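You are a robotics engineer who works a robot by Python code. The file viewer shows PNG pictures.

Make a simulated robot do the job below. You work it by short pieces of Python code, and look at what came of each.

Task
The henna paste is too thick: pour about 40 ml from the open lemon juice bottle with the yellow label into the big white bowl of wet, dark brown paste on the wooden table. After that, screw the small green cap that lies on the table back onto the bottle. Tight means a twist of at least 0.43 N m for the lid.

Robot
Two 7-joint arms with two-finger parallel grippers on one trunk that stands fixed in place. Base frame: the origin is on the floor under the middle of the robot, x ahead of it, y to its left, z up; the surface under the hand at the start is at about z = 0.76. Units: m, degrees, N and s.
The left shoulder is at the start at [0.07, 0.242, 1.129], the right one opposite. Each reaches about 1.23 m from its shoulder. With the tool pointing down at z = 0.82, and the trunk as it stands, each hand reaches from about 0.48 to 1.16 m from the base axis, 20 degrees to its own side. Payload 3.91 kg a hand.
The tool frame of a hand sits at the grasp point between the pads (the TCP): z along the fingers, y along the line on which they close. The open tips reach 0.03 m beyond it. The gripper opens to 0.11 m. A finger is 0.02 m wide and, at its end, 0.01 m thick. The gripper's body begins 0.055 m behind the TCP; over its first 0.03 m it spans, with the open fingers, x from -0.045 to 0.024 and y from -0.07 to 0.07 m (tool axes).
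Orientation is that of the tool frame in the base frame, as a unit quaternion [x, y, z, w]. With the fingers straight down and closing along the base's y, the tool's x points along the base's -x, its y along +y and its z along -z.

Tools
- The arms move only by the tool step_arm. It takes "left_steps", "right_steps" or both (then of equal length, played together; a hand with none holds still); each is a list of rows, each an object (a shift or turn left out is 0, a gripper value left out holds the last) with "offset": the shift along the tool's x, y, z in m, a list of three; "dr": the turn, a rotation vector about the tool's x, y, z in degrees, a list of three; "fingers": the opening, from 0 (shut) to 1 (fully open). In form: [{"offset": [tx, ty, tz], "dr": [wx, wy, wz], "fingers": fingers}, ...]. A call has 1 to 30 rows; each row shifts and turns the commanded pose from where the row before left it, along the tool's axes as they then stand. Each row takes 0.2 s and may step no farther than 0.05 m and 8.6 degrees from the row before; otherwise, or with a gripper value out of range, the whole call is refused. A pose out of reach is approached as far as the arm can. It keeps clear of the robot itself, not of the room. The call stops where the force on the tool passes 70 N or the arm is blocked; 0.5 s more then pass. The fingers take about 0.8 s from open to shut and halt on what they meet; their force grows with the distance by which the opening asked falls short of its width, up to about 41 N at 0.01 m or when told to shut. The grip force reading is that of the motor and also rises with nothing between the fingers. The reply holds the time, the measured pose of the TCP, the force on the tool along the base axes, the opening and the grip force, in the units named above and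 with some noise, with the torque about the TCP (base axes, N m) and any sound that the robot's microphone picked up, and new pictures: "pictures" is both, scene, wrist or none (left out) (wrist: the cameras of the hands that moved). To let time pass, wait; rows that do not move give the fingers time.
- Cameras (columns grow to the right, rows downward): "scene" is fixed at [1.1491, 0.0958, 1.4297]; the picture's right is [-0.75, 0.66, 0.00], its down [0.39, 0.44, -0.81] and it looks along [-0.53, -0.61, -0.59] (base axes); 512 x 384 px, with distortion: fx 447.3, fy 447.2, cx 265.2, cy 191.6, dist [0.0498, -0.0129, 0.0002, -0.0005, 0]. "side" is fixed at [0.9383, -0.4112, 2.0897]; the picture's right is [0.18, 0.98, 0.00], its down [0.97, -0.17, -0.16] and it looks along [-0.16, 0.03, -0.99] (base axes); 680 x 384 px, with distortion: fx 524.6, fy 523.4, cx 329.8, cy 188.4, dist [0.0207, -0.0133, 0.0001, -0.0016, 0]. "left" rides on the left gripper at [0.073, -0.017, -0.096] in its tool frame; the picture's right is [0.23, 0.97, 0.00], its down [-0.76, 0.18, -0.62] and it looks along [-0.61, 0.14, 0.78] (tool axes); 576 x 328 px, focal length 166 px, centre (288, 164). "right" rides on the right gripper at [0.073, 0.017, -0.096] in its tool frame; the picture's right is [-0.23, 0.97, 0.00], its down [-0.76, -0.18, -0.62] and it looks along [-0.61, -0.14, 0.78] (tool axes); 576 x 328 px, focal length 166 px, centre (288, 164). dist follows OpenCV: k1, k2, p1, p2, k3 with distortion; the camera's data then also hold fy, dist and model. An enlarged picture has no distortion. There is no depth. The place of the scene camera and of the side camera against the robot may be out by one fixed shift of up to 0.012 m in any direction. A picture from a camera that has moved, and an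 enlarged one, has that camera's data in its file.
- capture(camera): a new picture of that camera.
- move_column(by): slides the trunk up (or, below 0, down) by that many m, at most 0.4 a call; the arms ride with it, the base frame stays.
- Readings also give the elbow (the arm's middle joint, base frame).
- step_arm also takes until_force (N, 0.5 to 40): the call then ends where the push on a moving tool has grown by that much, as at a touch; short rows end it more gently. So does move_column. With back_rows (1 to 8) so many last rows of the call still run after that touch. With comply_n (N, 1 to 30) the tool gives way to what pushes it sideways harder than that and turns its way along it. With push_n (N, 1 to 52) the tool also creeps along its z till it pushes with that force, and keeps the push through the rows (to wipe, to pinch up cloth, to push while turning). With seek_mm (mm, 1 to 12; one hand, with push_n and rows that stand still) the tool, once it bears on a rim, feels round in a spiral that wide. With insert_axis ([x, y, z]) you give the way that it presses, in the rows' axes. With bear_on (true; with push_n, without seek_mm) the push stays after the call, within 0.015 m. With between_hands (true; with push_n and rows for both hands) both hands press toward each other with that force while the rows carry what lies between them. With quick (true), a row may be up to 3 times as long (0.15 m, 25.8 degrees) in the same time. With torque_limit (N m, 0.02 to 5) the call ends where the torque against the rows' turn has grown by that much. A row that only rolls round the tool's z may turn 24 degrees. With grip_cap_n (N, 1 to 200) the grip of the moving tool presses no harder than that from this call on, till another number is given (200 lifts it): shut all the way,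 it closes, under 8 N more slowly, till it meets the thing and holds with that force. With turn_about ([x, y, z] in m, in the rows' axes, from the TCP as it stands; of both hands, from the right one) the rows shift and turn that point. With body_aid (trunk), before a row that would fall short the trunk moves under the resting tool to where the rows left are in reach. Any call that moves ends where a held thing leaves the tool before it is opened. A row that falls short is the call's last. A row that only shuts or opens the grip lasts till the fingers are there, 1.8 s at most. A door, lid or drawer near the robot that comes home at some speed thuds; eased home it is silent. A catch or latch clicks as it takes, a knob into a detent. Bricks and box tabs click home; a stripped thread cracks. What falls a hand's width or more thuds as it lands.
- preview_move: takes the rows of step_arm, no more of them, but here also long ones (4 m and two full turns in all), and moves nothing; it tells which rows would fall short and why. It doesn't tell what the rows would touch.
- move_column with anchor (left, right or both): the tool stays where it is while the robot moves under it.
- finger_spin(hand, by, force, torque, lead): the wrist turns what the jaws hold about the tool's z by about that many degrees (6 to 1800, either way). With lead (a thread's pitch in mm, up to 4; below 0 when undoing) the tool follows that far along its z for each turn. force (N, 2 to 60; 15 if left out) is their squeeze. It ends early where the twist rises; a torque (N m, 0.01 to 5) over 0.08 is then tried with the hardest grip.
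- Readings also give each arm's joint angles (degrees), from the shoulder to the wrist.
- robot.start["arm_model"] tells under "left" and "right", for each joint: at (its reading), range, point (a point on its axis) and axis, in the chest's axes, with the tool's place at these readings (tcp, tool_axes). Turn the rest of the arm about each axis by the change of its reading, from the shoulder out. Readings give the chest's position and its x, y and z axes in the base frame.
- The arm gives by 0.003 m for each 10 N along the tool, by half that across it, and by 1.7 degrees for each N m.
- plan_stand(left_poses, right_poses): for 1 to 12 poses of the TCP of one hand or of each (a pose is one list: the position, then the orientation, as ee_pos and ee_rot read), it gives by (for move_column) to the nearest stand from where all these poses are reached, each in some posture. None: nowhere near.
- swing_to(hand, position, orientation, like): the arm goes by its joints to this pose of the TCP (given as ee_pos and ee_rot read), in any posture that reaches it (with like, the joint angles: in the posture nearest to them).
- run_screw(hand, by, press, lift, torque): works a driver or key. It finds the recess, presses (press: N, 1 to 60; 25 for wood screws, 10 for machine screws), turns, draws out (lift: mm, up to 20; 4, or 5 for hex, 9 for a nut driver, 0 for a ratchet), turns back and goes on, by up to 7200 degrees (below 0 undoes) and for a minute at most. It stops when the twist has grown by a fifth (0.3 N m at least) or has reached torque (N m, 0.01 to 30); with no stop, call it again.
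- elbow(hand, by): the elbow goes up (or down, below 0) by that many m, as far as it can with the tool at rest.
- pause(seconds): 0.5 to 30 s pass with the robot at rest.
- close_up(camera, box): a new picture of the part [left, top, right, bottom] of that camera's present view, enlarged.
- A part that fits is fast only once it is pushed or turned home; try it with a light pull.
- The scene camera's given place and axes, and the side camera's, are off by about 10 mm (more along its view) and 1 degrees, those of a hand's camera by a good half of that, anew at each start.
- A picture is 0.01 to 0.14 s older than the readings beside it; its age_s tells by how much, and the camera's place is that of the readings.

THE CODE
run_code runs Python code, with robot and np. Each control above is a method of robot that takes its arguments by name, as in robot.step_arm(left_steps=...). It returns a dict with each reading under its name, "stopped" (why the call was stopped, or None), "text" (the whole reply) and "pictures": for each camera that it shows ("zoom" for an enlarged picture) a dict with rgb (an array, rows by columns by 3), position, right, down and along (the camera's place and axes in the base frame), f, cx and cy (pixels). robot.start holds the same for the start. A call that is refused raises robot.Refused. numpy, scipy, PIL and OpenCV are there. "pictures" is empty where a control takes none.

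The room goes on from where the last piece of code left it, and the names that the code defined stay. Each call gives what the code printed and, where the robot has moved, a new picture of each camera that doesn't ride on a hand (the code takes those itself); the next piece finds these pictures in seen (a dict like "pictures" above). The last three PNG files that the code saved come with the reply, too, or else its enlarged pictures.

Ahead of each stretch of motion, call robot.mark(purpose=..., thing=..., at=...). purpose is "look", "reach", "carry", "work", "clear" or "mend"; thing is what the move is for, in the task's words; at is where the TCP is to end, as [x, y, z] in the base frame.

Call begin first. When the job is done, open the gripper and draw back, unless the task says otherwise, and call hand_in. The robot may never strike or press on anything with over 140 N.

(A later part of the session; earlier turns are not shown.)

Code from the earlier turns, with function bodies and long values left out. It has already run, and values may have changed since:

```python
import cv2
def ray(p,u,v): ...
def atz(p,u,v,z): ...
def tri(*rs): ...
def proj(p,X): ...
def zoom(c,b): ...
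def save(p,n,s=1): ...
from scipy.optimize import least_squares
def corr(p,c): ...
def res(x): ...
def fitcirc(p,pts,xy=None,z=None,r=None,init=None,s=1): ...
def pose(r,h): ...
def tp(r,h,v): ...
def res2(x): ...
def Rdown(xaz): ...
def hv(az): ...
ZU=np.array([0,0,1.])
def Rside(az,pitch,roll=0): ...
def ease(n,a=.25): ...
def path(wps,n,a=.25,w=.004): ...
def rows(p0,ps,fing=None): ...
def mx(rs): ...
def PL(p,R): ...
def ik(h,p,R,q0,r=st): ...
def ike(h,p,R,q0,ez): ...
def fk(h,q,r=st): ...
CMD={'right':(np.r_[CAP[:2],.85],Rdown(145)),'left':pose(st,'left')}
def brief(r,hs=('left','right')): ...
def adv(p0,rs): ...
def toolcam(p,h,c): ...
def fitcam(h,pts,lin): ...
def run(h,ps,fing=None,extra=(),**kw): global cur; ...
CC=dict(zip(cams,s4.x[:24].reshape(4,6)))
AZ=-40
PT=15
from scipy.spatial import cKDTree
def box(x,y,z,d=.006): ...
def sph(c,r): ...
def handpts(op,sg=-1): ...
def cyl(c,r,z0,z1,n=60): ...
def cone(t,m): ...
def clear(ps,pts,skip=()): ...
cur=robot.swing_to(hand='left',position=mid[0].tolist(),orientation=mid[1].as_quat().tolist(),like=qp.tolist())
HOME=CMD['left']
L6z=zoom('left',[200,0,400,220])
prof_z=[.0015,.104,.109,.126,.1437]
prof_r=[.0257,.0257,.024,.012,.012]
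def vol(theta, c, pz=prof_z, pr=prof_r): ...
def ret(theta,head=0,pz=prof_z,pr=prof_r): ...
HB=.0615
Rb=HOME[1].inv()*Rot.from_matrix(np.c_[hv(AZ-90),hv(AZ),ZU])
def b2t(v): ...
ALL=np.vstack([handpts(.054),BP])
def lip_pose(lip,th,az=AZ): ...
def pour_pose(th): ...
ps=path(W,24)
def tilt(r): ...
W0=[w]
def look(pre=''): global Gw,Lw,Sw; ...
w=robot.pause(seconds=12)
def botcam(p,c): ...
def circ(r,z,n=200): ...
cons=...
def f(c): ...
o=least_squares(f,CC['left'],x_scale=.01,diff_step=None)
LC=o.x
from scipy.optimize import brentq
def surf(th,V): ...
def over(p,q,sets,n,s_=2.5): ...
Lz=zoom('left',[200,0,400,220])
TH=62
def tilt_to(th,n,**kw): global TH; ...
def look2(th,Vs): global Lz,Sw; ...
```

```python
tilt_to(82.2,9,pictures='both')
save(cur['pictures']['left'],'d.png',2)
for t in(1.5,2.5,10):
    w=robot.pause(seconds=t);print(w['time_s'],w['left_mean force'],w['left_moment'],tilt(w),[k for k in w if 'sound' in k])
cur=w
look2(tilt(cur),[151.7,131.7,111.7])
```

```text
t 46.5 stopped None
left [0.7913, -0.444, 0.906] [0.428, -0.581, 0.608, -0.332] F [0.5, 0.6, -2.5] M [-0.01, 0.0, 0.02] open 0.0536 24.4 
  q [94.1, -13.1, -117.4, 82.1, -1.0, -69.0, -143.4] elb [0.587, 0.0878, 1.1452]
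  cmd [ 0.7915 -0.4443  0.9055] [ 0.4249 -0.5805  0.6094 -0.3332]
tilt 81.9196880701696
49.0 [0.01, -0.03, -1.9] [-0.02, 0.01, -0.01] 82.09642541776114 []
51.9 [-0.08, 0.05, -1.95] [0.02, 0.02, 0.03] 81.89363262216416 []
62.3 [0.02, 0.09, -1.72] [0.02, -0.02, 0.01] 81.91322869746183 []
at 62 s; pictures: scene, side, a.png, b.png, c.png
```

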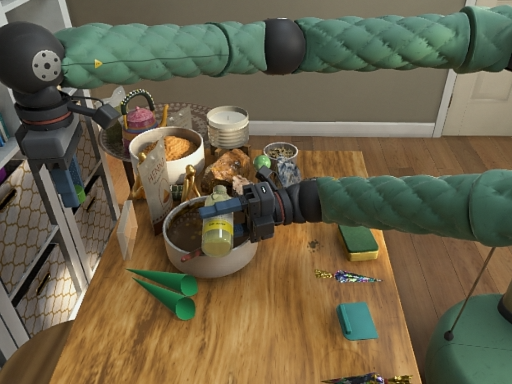

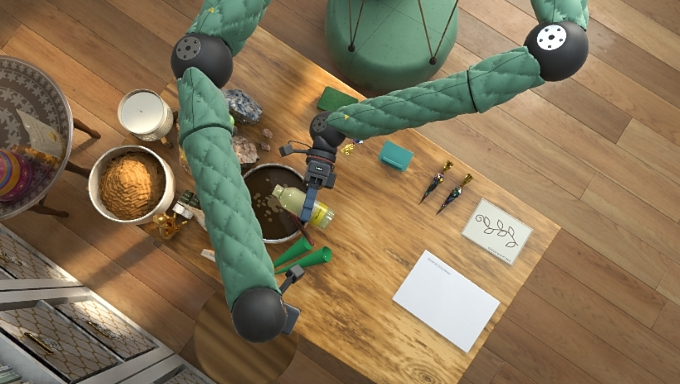

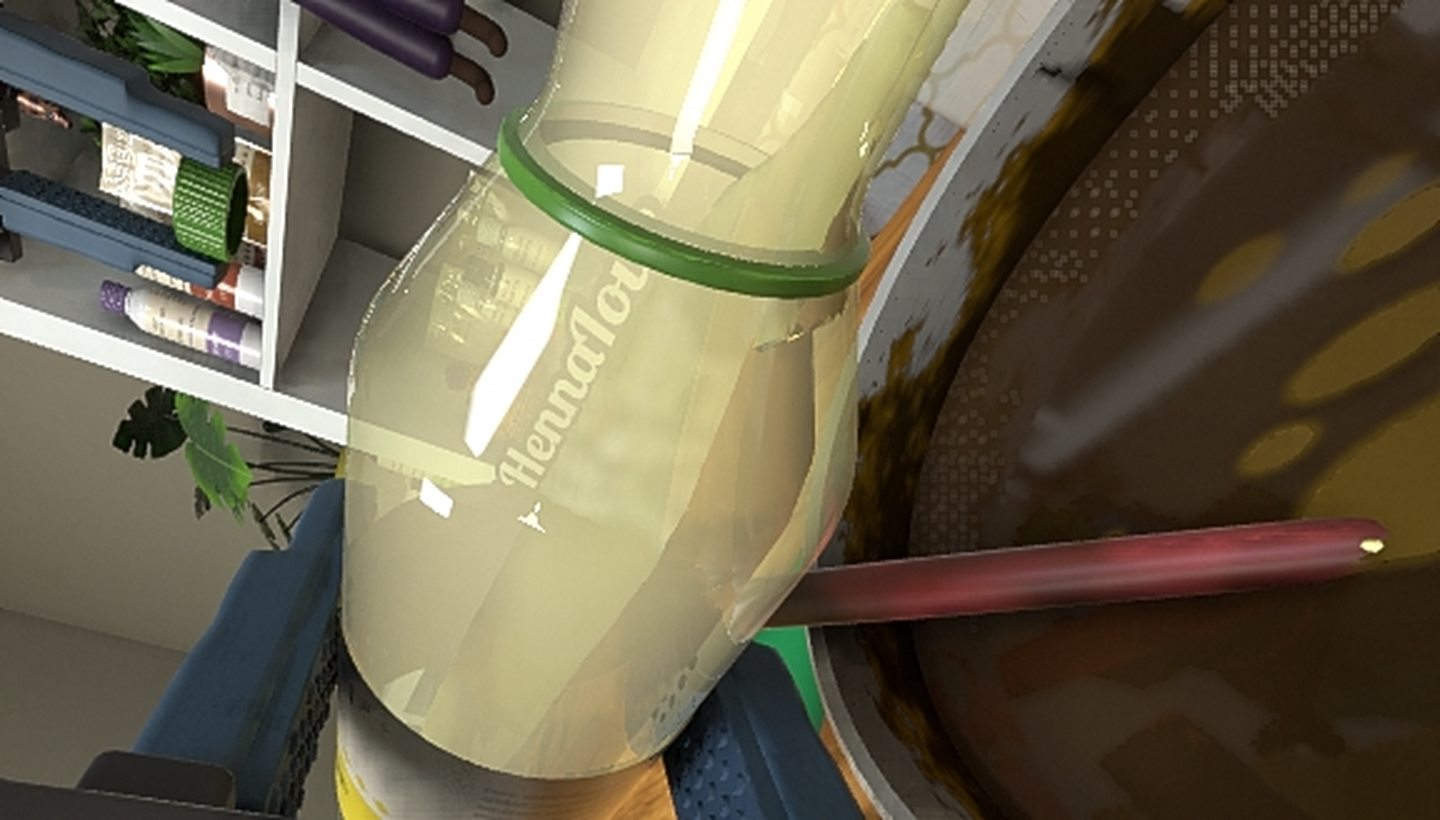

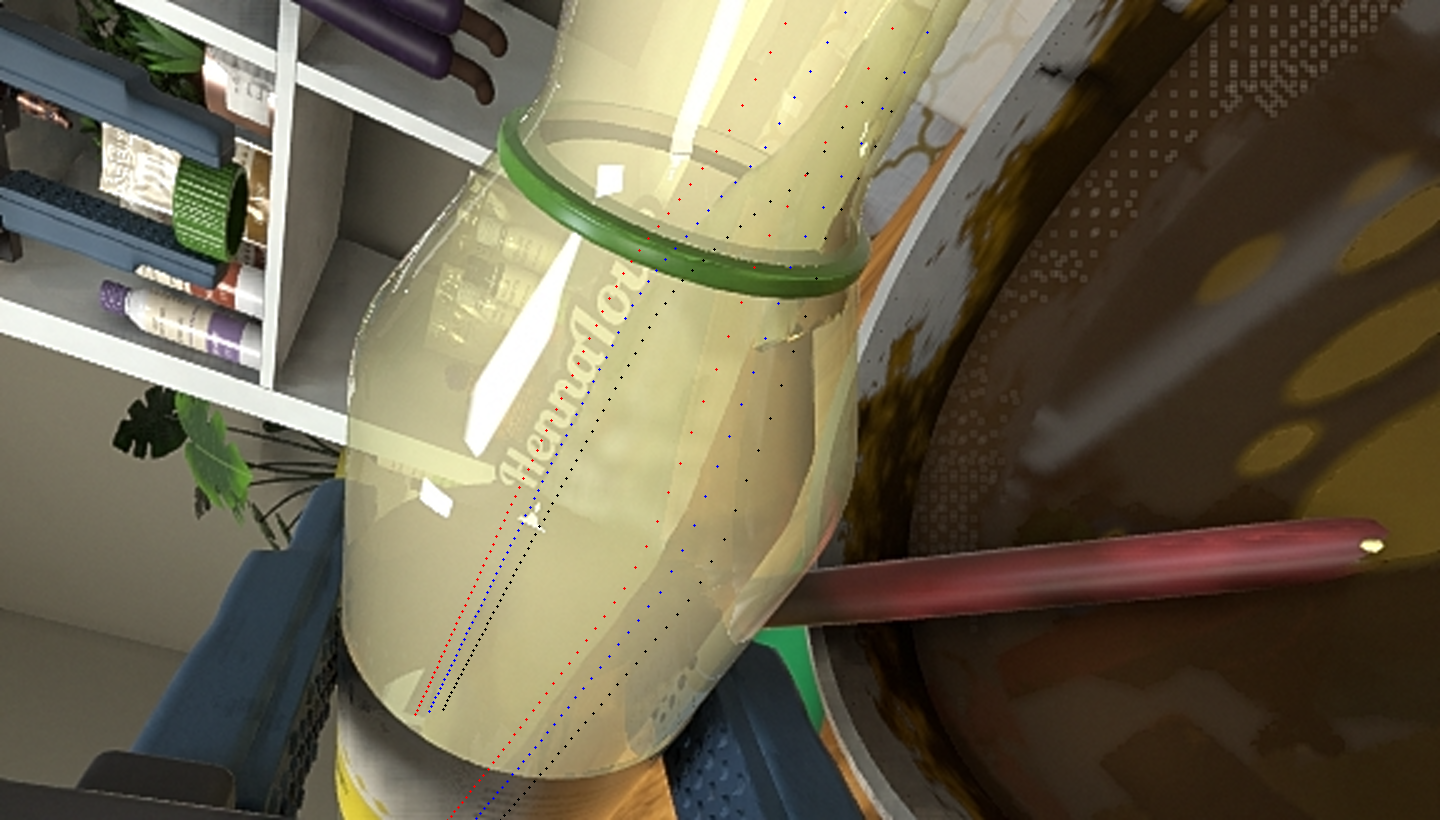

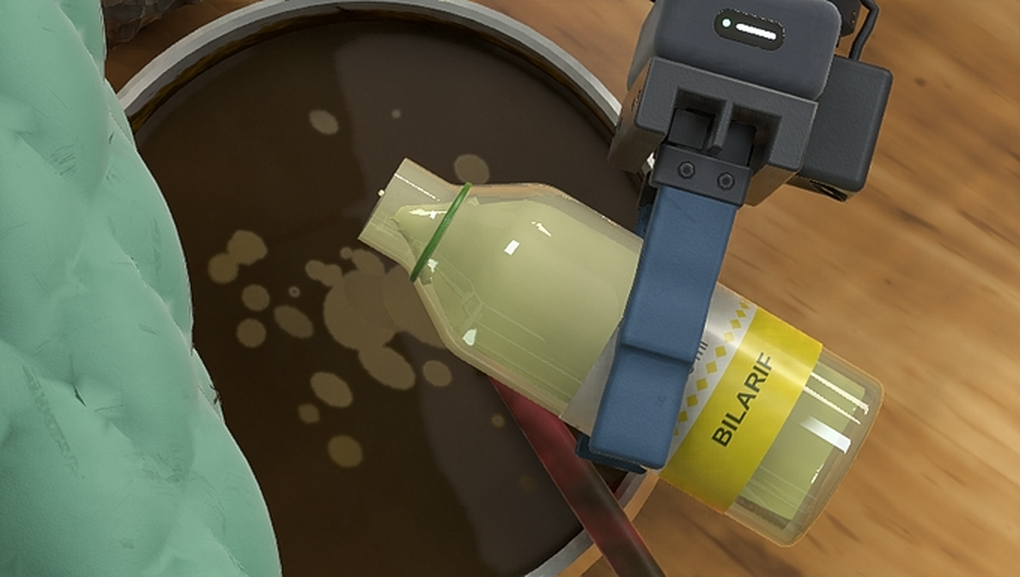

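View /workdir/runs/start0/d.png

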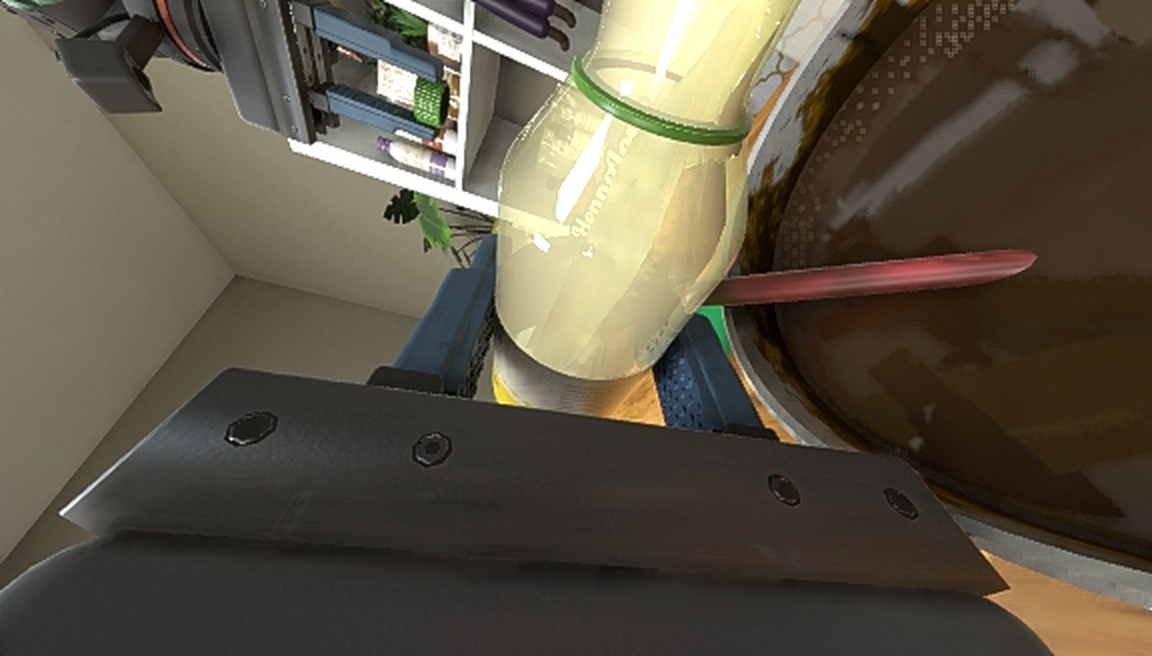

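```python
w=robot.pause(seconds=12);print(w['time_s'],w['left_mean force'],w['right_mean force'],tilt(w));cur=w
prof_r0=list(prof_r)
def surf(th,V,inset=.002):
    c=brentq(lambda c:vol(th,c)-V,-.05,.2);t=np.radians(th)
    z=np.linspace(.0015,.1437,300);r=np.interp(z,prof_z,prof_r)-inset;x=(z*np.cos(t)-c)/np.sin(t);m=np.abs(x)<r
    y=np.sqrt(r[m]**2-x[m]**2);return np.vstack([np.c_[x[m],y,z[m]],np.c_[x[m],-y,z[m]]])
look2(tilt(cur),[151.7,131.7,111.7]);L82=Lz
```

```text
74.3 [-0.04, 0.07, -1.65] [0.02, -0.03, 0.05] 81.91322869746183
at 74 s; pictures: scene, side, a.png, b.png, c.png
```

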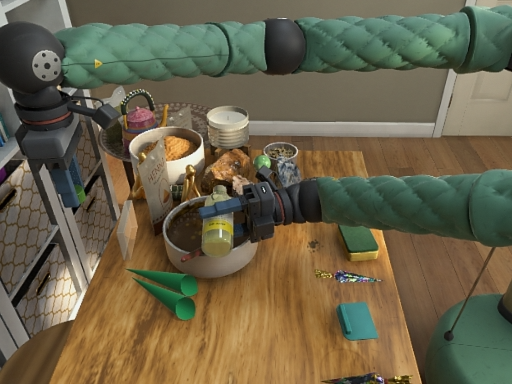

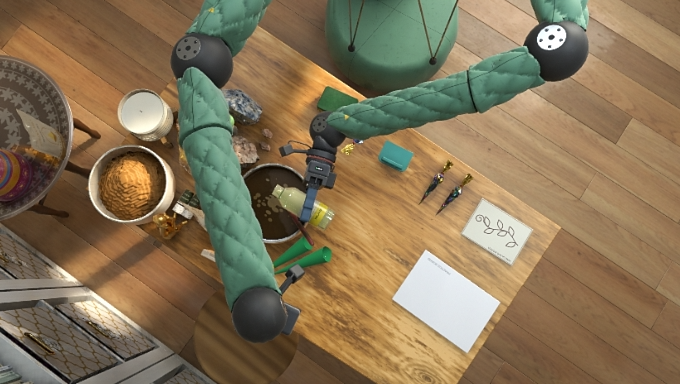

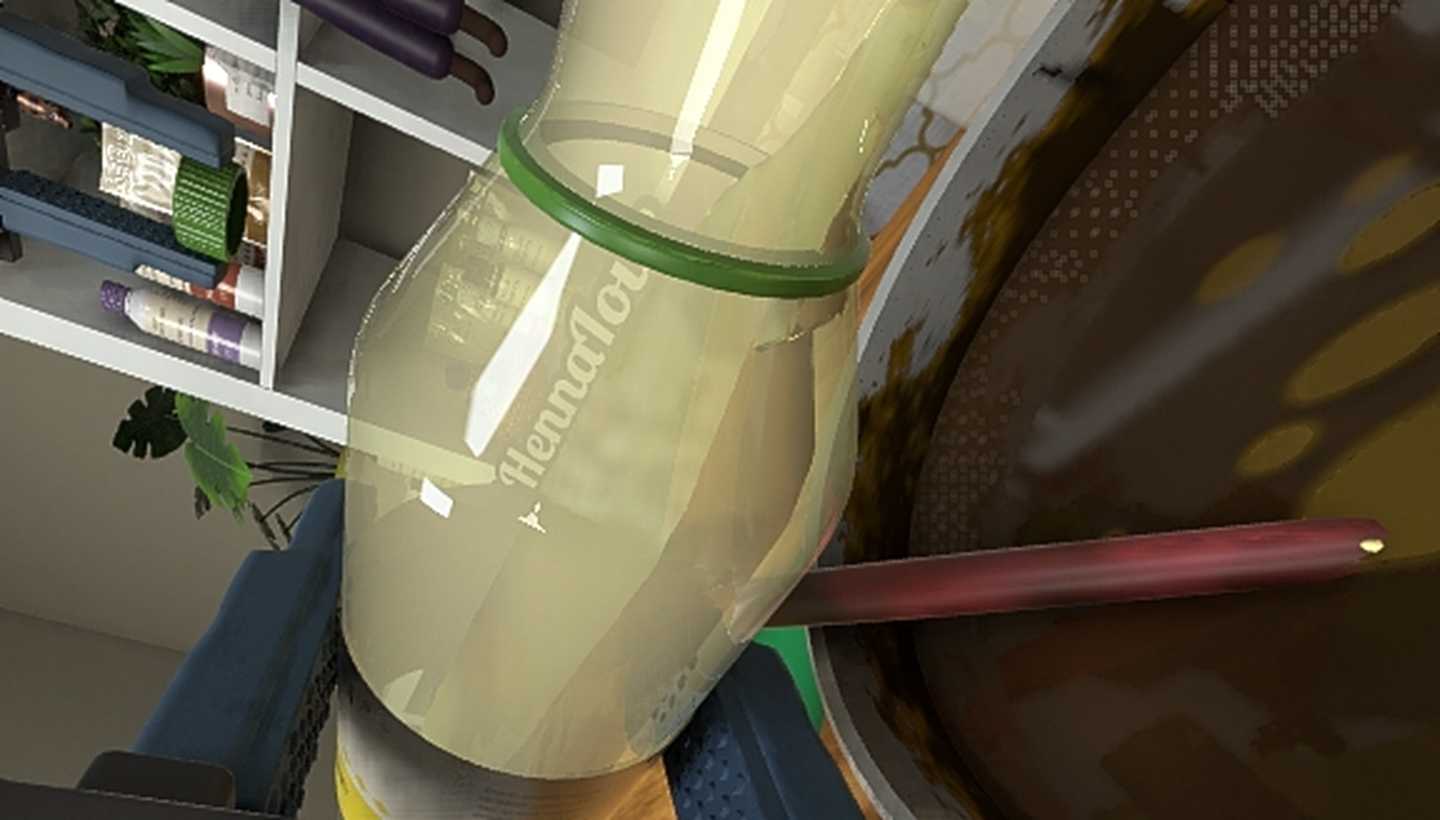

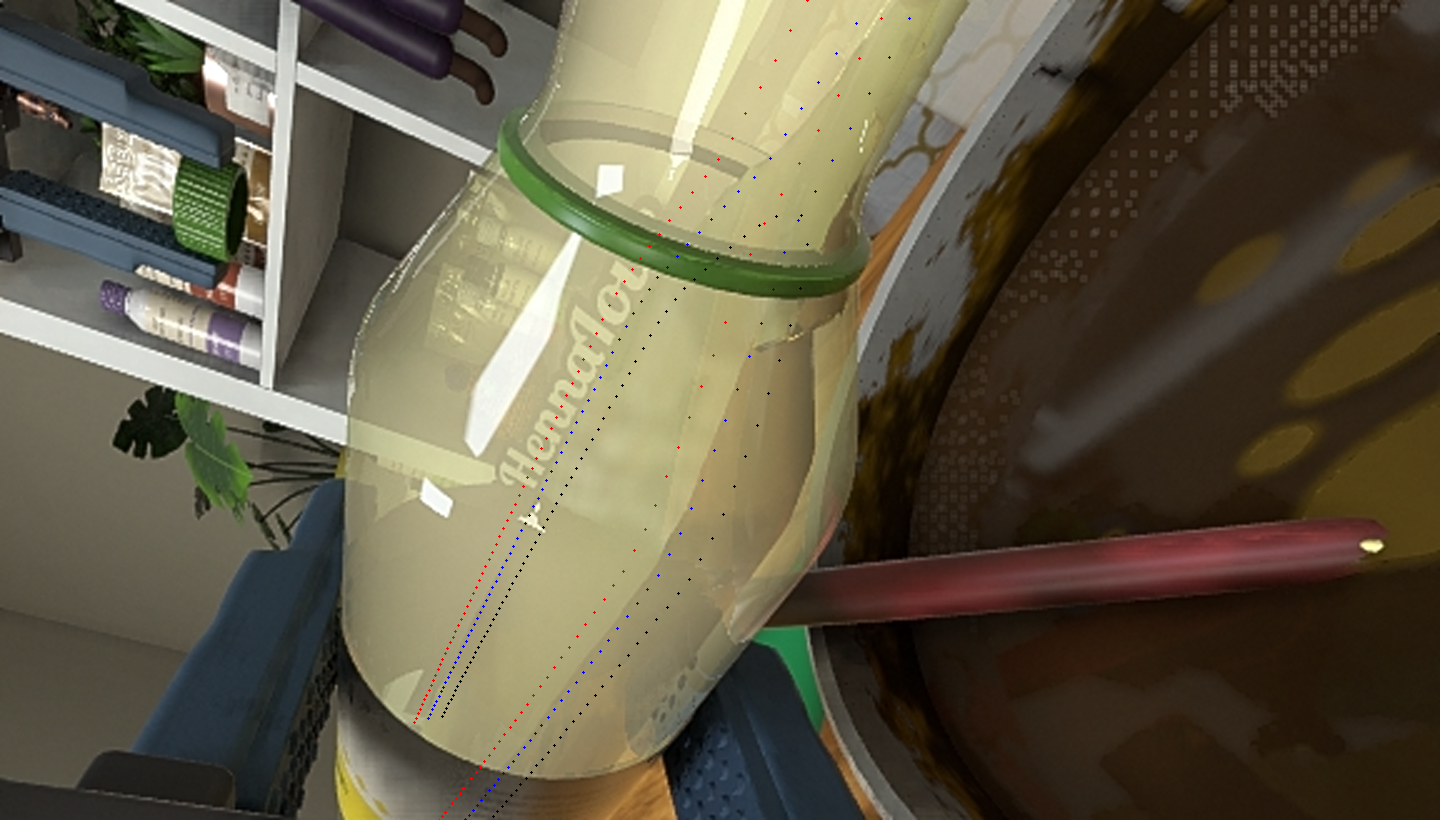

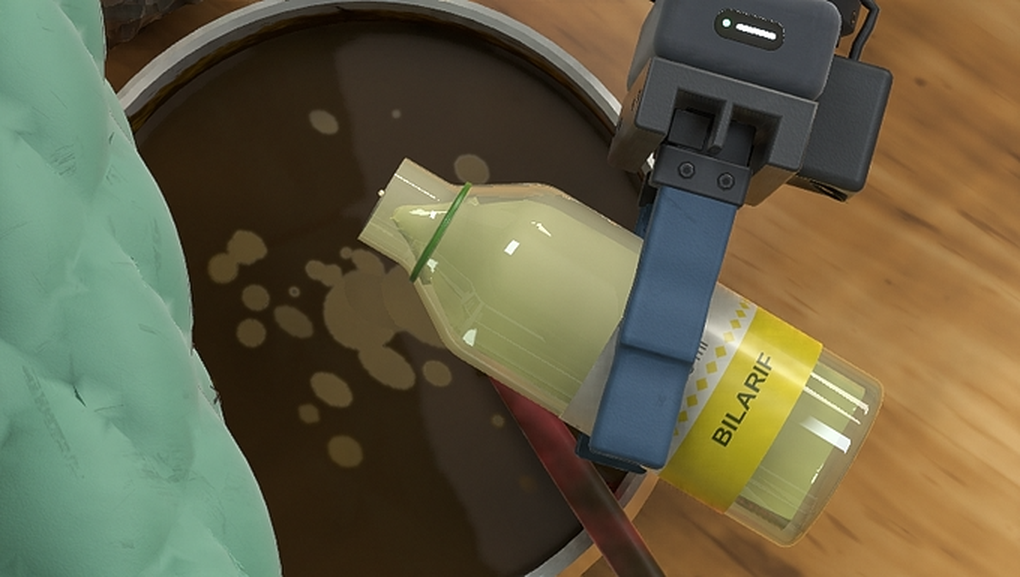

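```python
LXY=np.array([.735,-.513])
tg=pour_pose(84.0);print(clear([tg],ALL,skip=['bottle']))
run('left',path([CMD['left'],tg],5));TH=84.0
for t in(4,16):
    w=robot.pause(seconds=t);print(w['time_s'],w['left_mean force'],w['right_mean force'],tilt(w))
cur=w
look2(tilt(cur),[151.7,131.7,111.7]);L84=Lz
```

```text
{'bowl': 0.014, 'spoon': 0.02, 'cones': 0.077, 'bag': 0.132, 'rocks': 0.124, 'table': 0.084}
t 75.7 stopped None
left [0.789, -0.4491, 0.9051] [0.414, -0.586, 0.606, -0.345] F [0.4, 0.2, -1.8] M [0.0, -0.03, 0.0] open 0.0536 24.1 
  q [94.4, -13.8, -118.1, 81.8, -1.0, -69.5, -144.5] elb [0.5898, 0.0811, 1.148]
  cmd [ 0.7884 -0.4493  0.906 ] [ 0.4147 -0.5844  0.6067 -0.3441]
80.0 [0.05, 0.08, -1.67] [0.01, -0.07, -0.05] 84.18102178465682
96.3 [0.0, -0.02, -1.54] [-0.05, 0.04, -0.07] 84.18102178465682
at 96 s; pictures: scene, side, a.png, b.png, c.png
```

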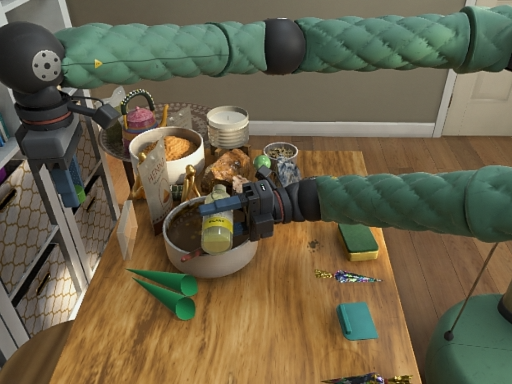

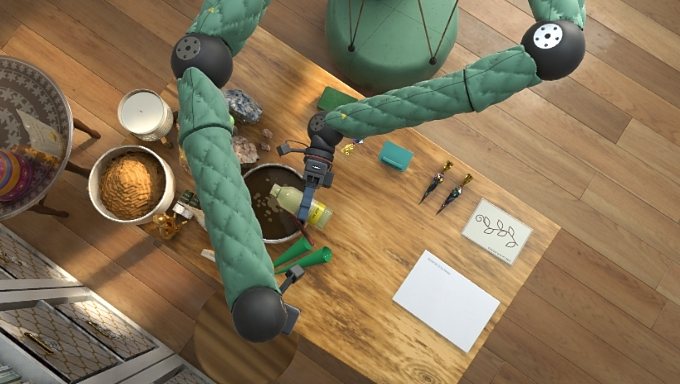

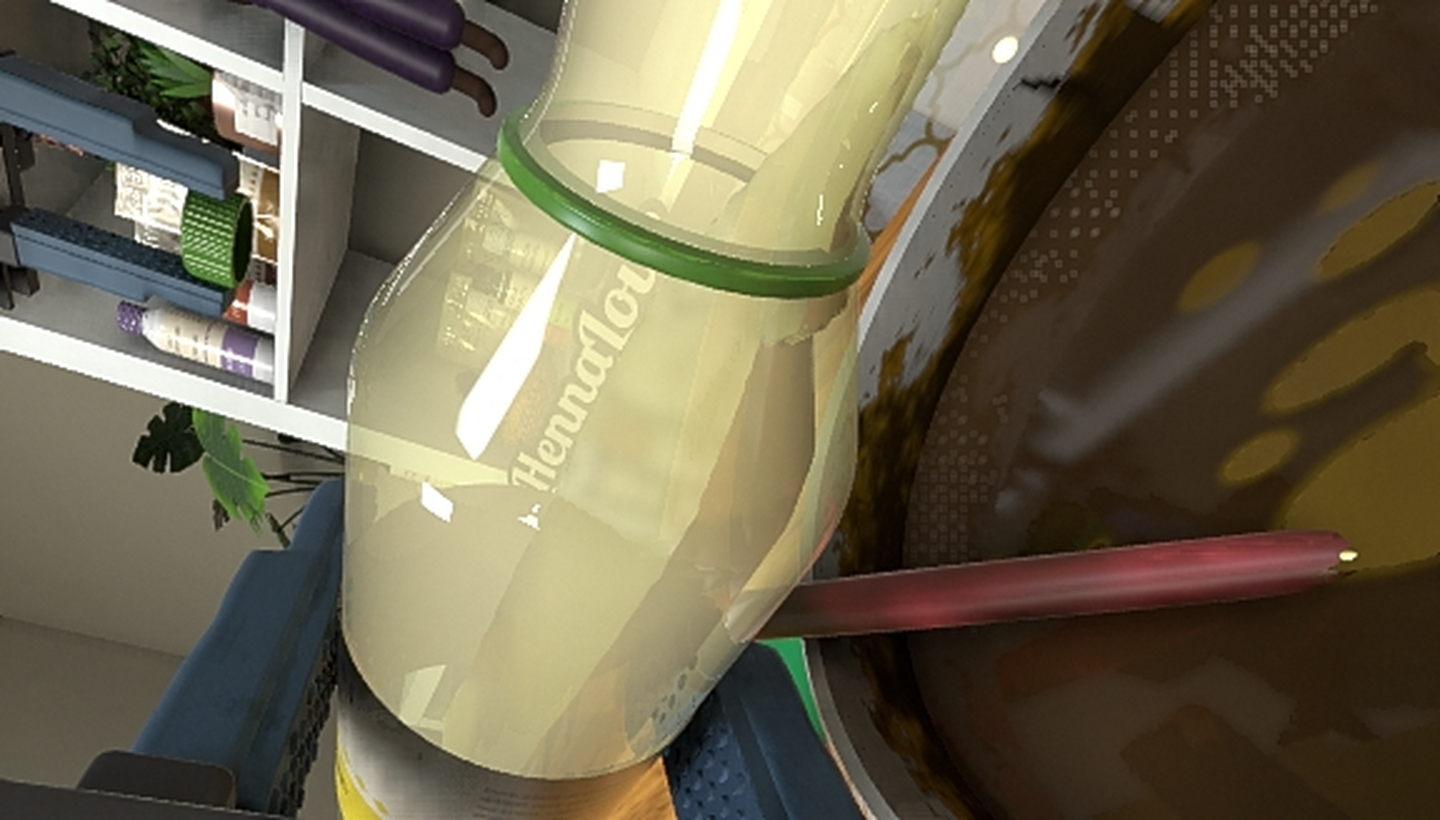

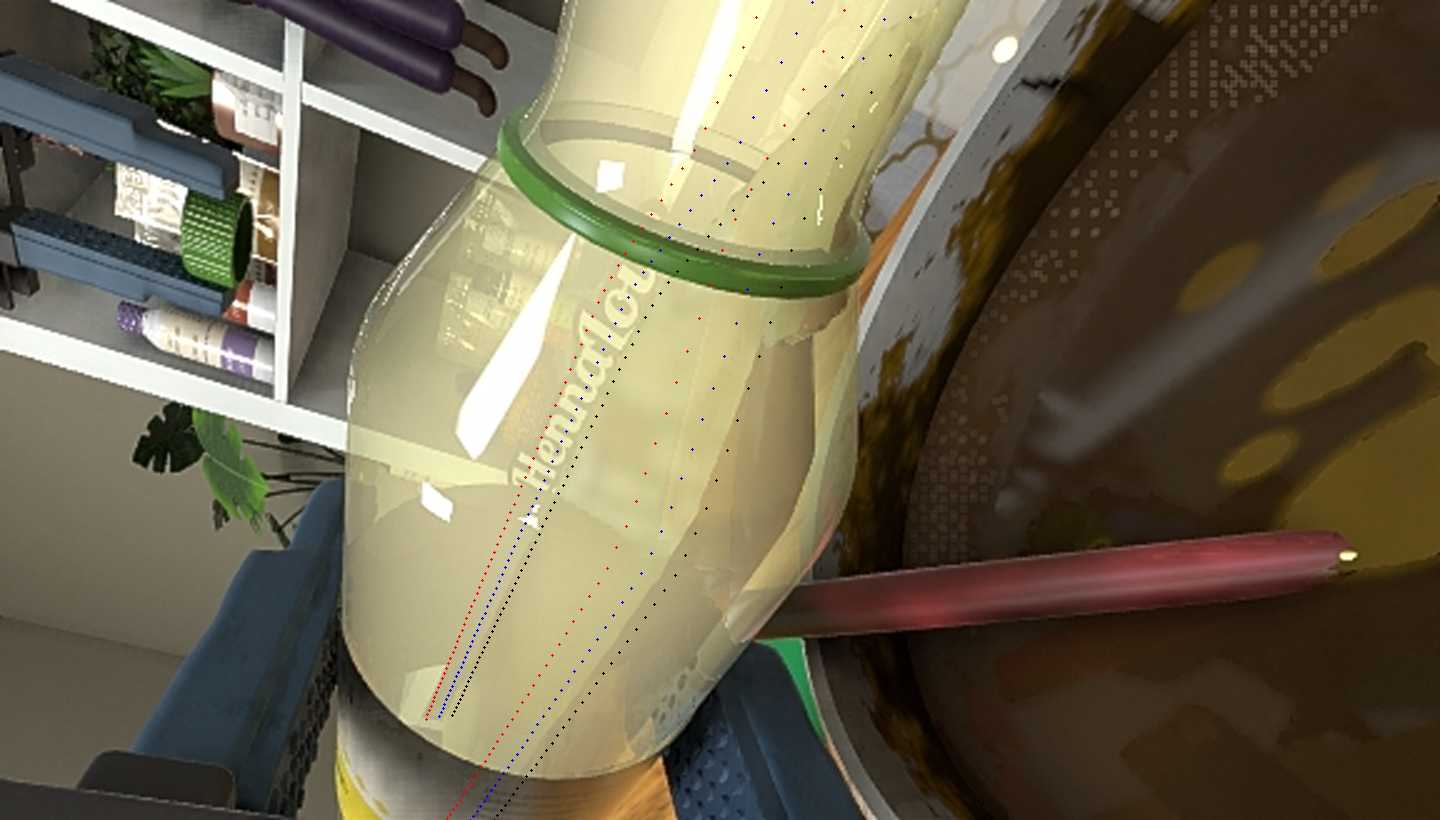

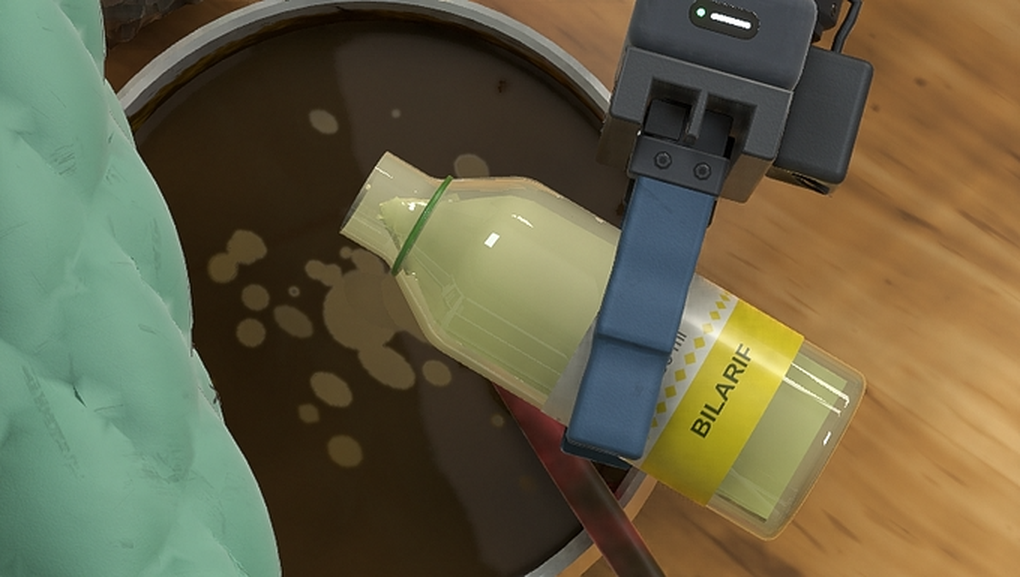

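```python
tilt_to(55,8)
w=robot.pause(seconds=15);print(w['time_s'],w['left_mean force'],w['right_mean force'],tilt(w));cur=w
Lz=zoom('left',[200,0,400,220]);save(Lz,'a.png',2.5)
over(Lz,botcam(Lz,LC),[(surf(tilt(cur),V,0)[::4],c) for V,c in zip([121.7,111.7,101.7],[(255,0,0),(0,0,255),(0,0,0)])],'b.png')
Sw=zoom('side',[220,140,370,260]);save(Sw,'c.png',2)
```

```text
t 98.2 stopped None
left [0.7835, -0.4559, 0.9157] [0.565, -0.508, 0.631, -0.159] F [-0.2, -0.6, -1.9] M [-0.01, 0.04, -0.01] open 0.0531 23.8 
  q [88.4, -9.9, -107.5, 83.2, 1.2, -64.1, -130.6] elb [0.5972, 0.1177, 1.1043]
  cmd [ 0.7831 -0.4557  0.9155] [ 0.5651 -0.5048  0.6327 -0.1596]
tilt 55.10356075151964
113.5 [-0.03, -0.03, -1.56] [0.04, -0.03, -0.04] 55.059866397576435
at 114 s; pictures: scene, side, a.png, b.png, c.png
```

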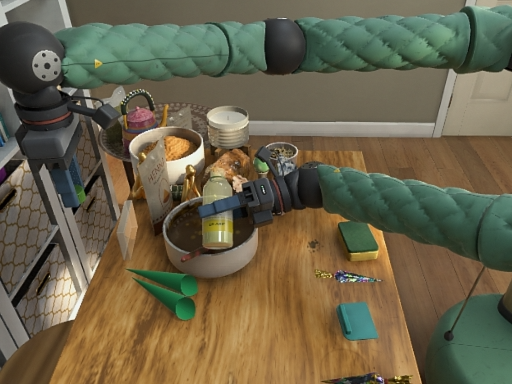

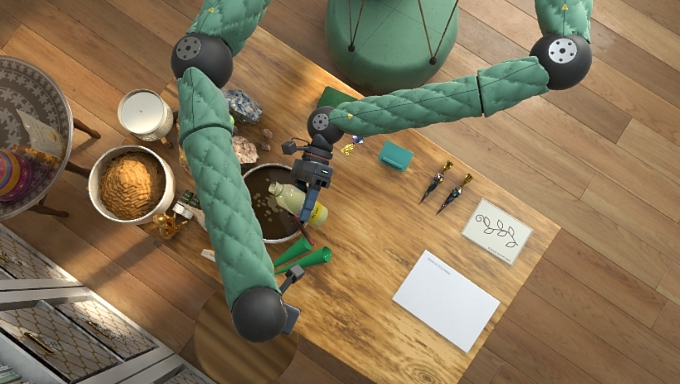

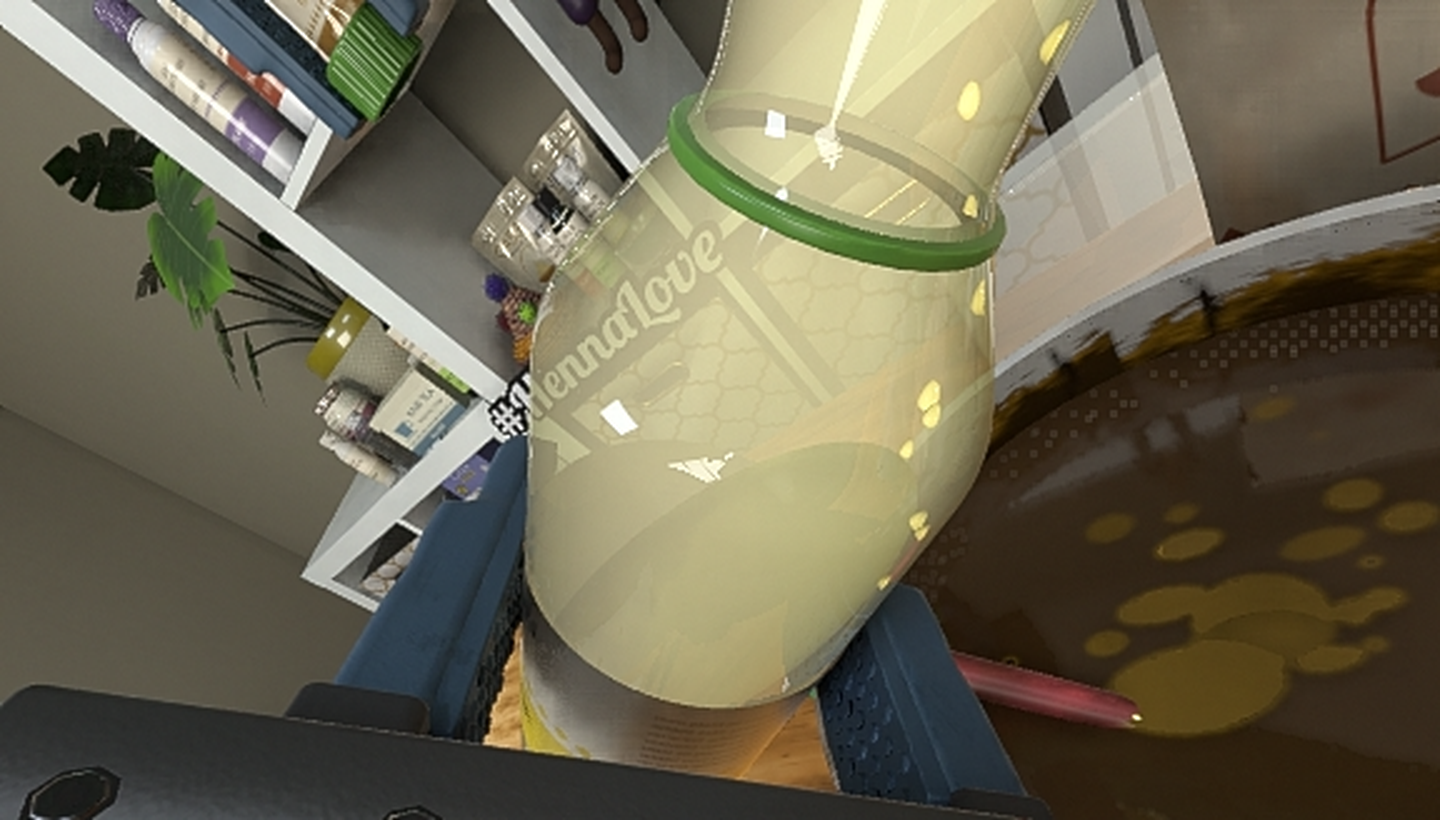

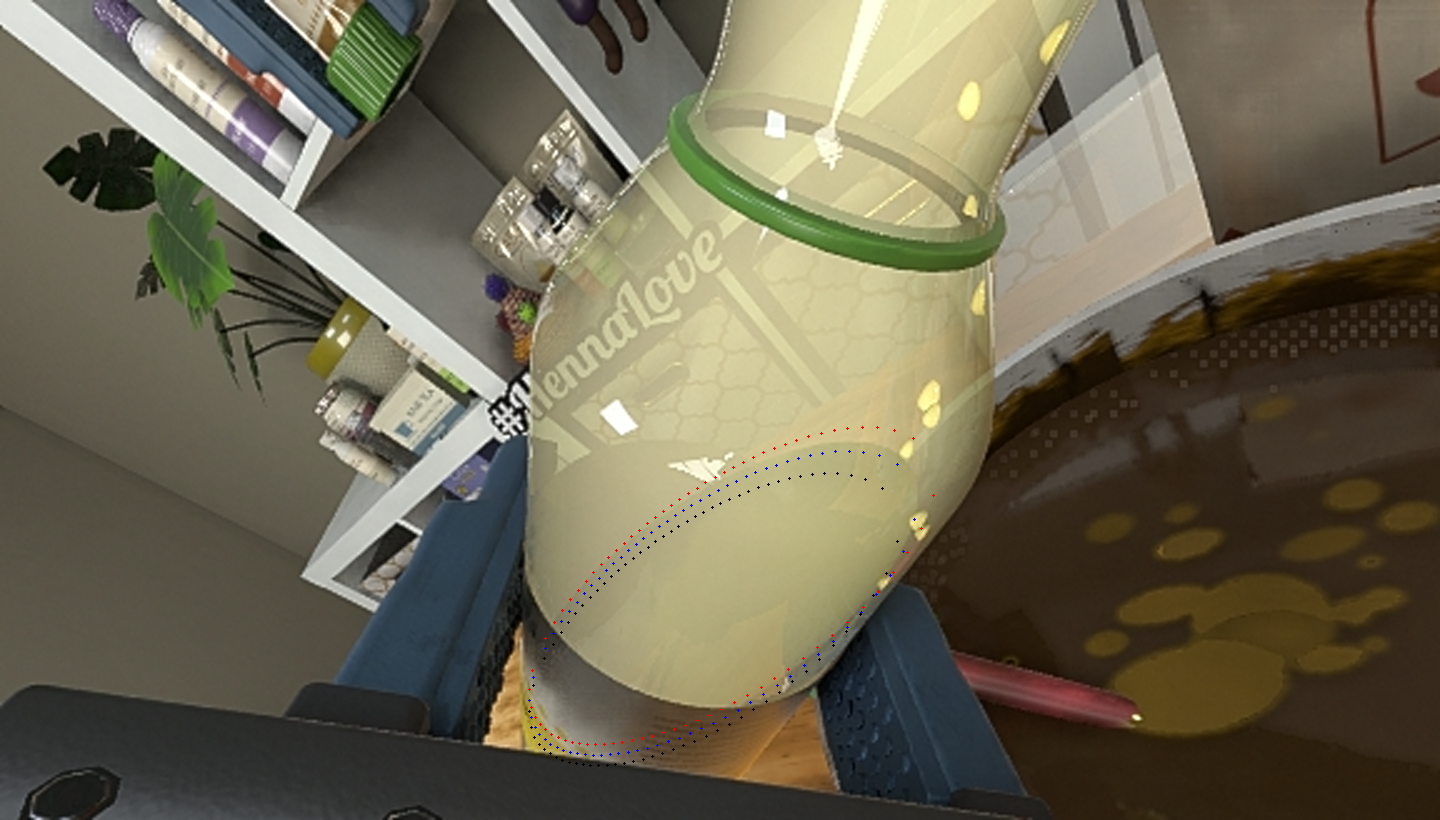

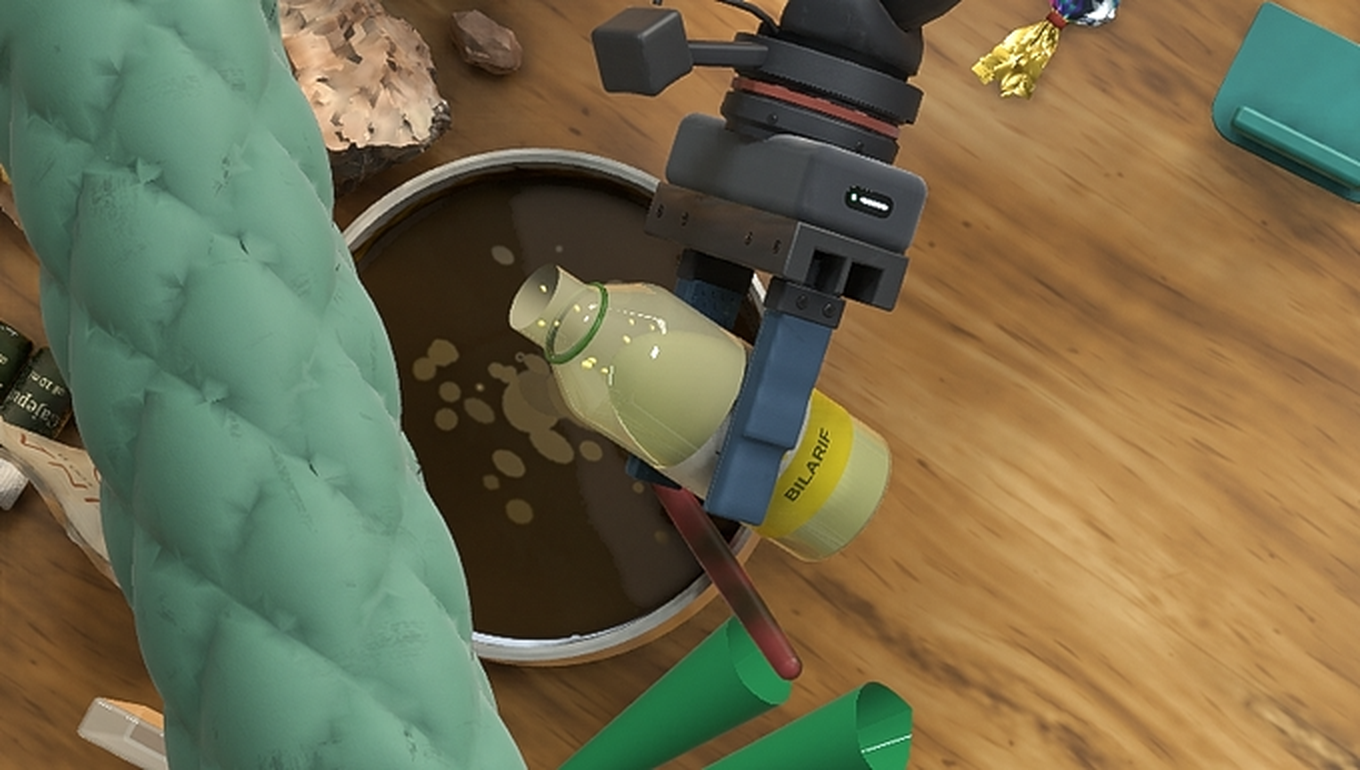

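```python
H2=(HOME[0]+[0,0,.0003],HOME[1])
W=[CMD['left'],([.86,-.39,.938],Rside(AZ,PT,26)),([.95,-.375,.92],Rside(AZ,PT,5)),(HOME[0]+[-.002,.003,.035],HOME[1]),H2]
ps=path(W,24,a=.3)
rs=rows(CMD['left'],ps);print(mx(rs),clear(ps,ALL,skip=['bottle']))
pv=robot.preview_move(left_steps=rs)['text'];print(pv)
if pv.startswith('every'):
    robot.mark(purpose='carry',thing='lemon juice bottle',at=H2[0].tolist())
    run('left',ps,extra=[{},{},{}]);print(cur.get('left_mean force'),tilt(cur));r7=cur
    L7=zoom('left',[200,0,400,220])
    over(L7,botcam(L7,LC),[(circ(.0257,.0746-V/2075,80),c) for V,c in zip([30,40,50],[(255,0,0),(0,0,255),(0,0,0)])],'a.png')
    G7=zoom('scene',[85,280,165,370]);save(G7,'b.png',2.5)
    S7=zoom('side',[295,255,385,325]);save(S7,'c.png',1.5)
```

```text
(24, np.float64(0.0209), np.float64(4.68)) {'bowl': 0.028, 'spoon': 0.028, 'cones': 0.02, 'bag': 0.134, 'rocks': 0.131, 'table': -0.0}
every row is in reach
t 119.0 stopped None
left [1.0086, -0.4175, 0.8232] [0.747, -0.269, 0.572, 0.206] F [0.5, 0.5, -1.9] M [0.02, -0.01, -0.02] open 0.0531 24.1 
  q [71.8, -10.8, -87.7, 46.8, 3.8, -19.3, -107.4] elb [0.5686, 0.1047, 0.9679]
  cmd [ 1.0086 -0.4187  0.8223] [ 0.7455 -0.2713  0.572   0.2082]
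[0.08, -0.27, -1.52] 0.11473511181178082
at 119 s; pictures: scene, side, a.png, b.png, c.png
```

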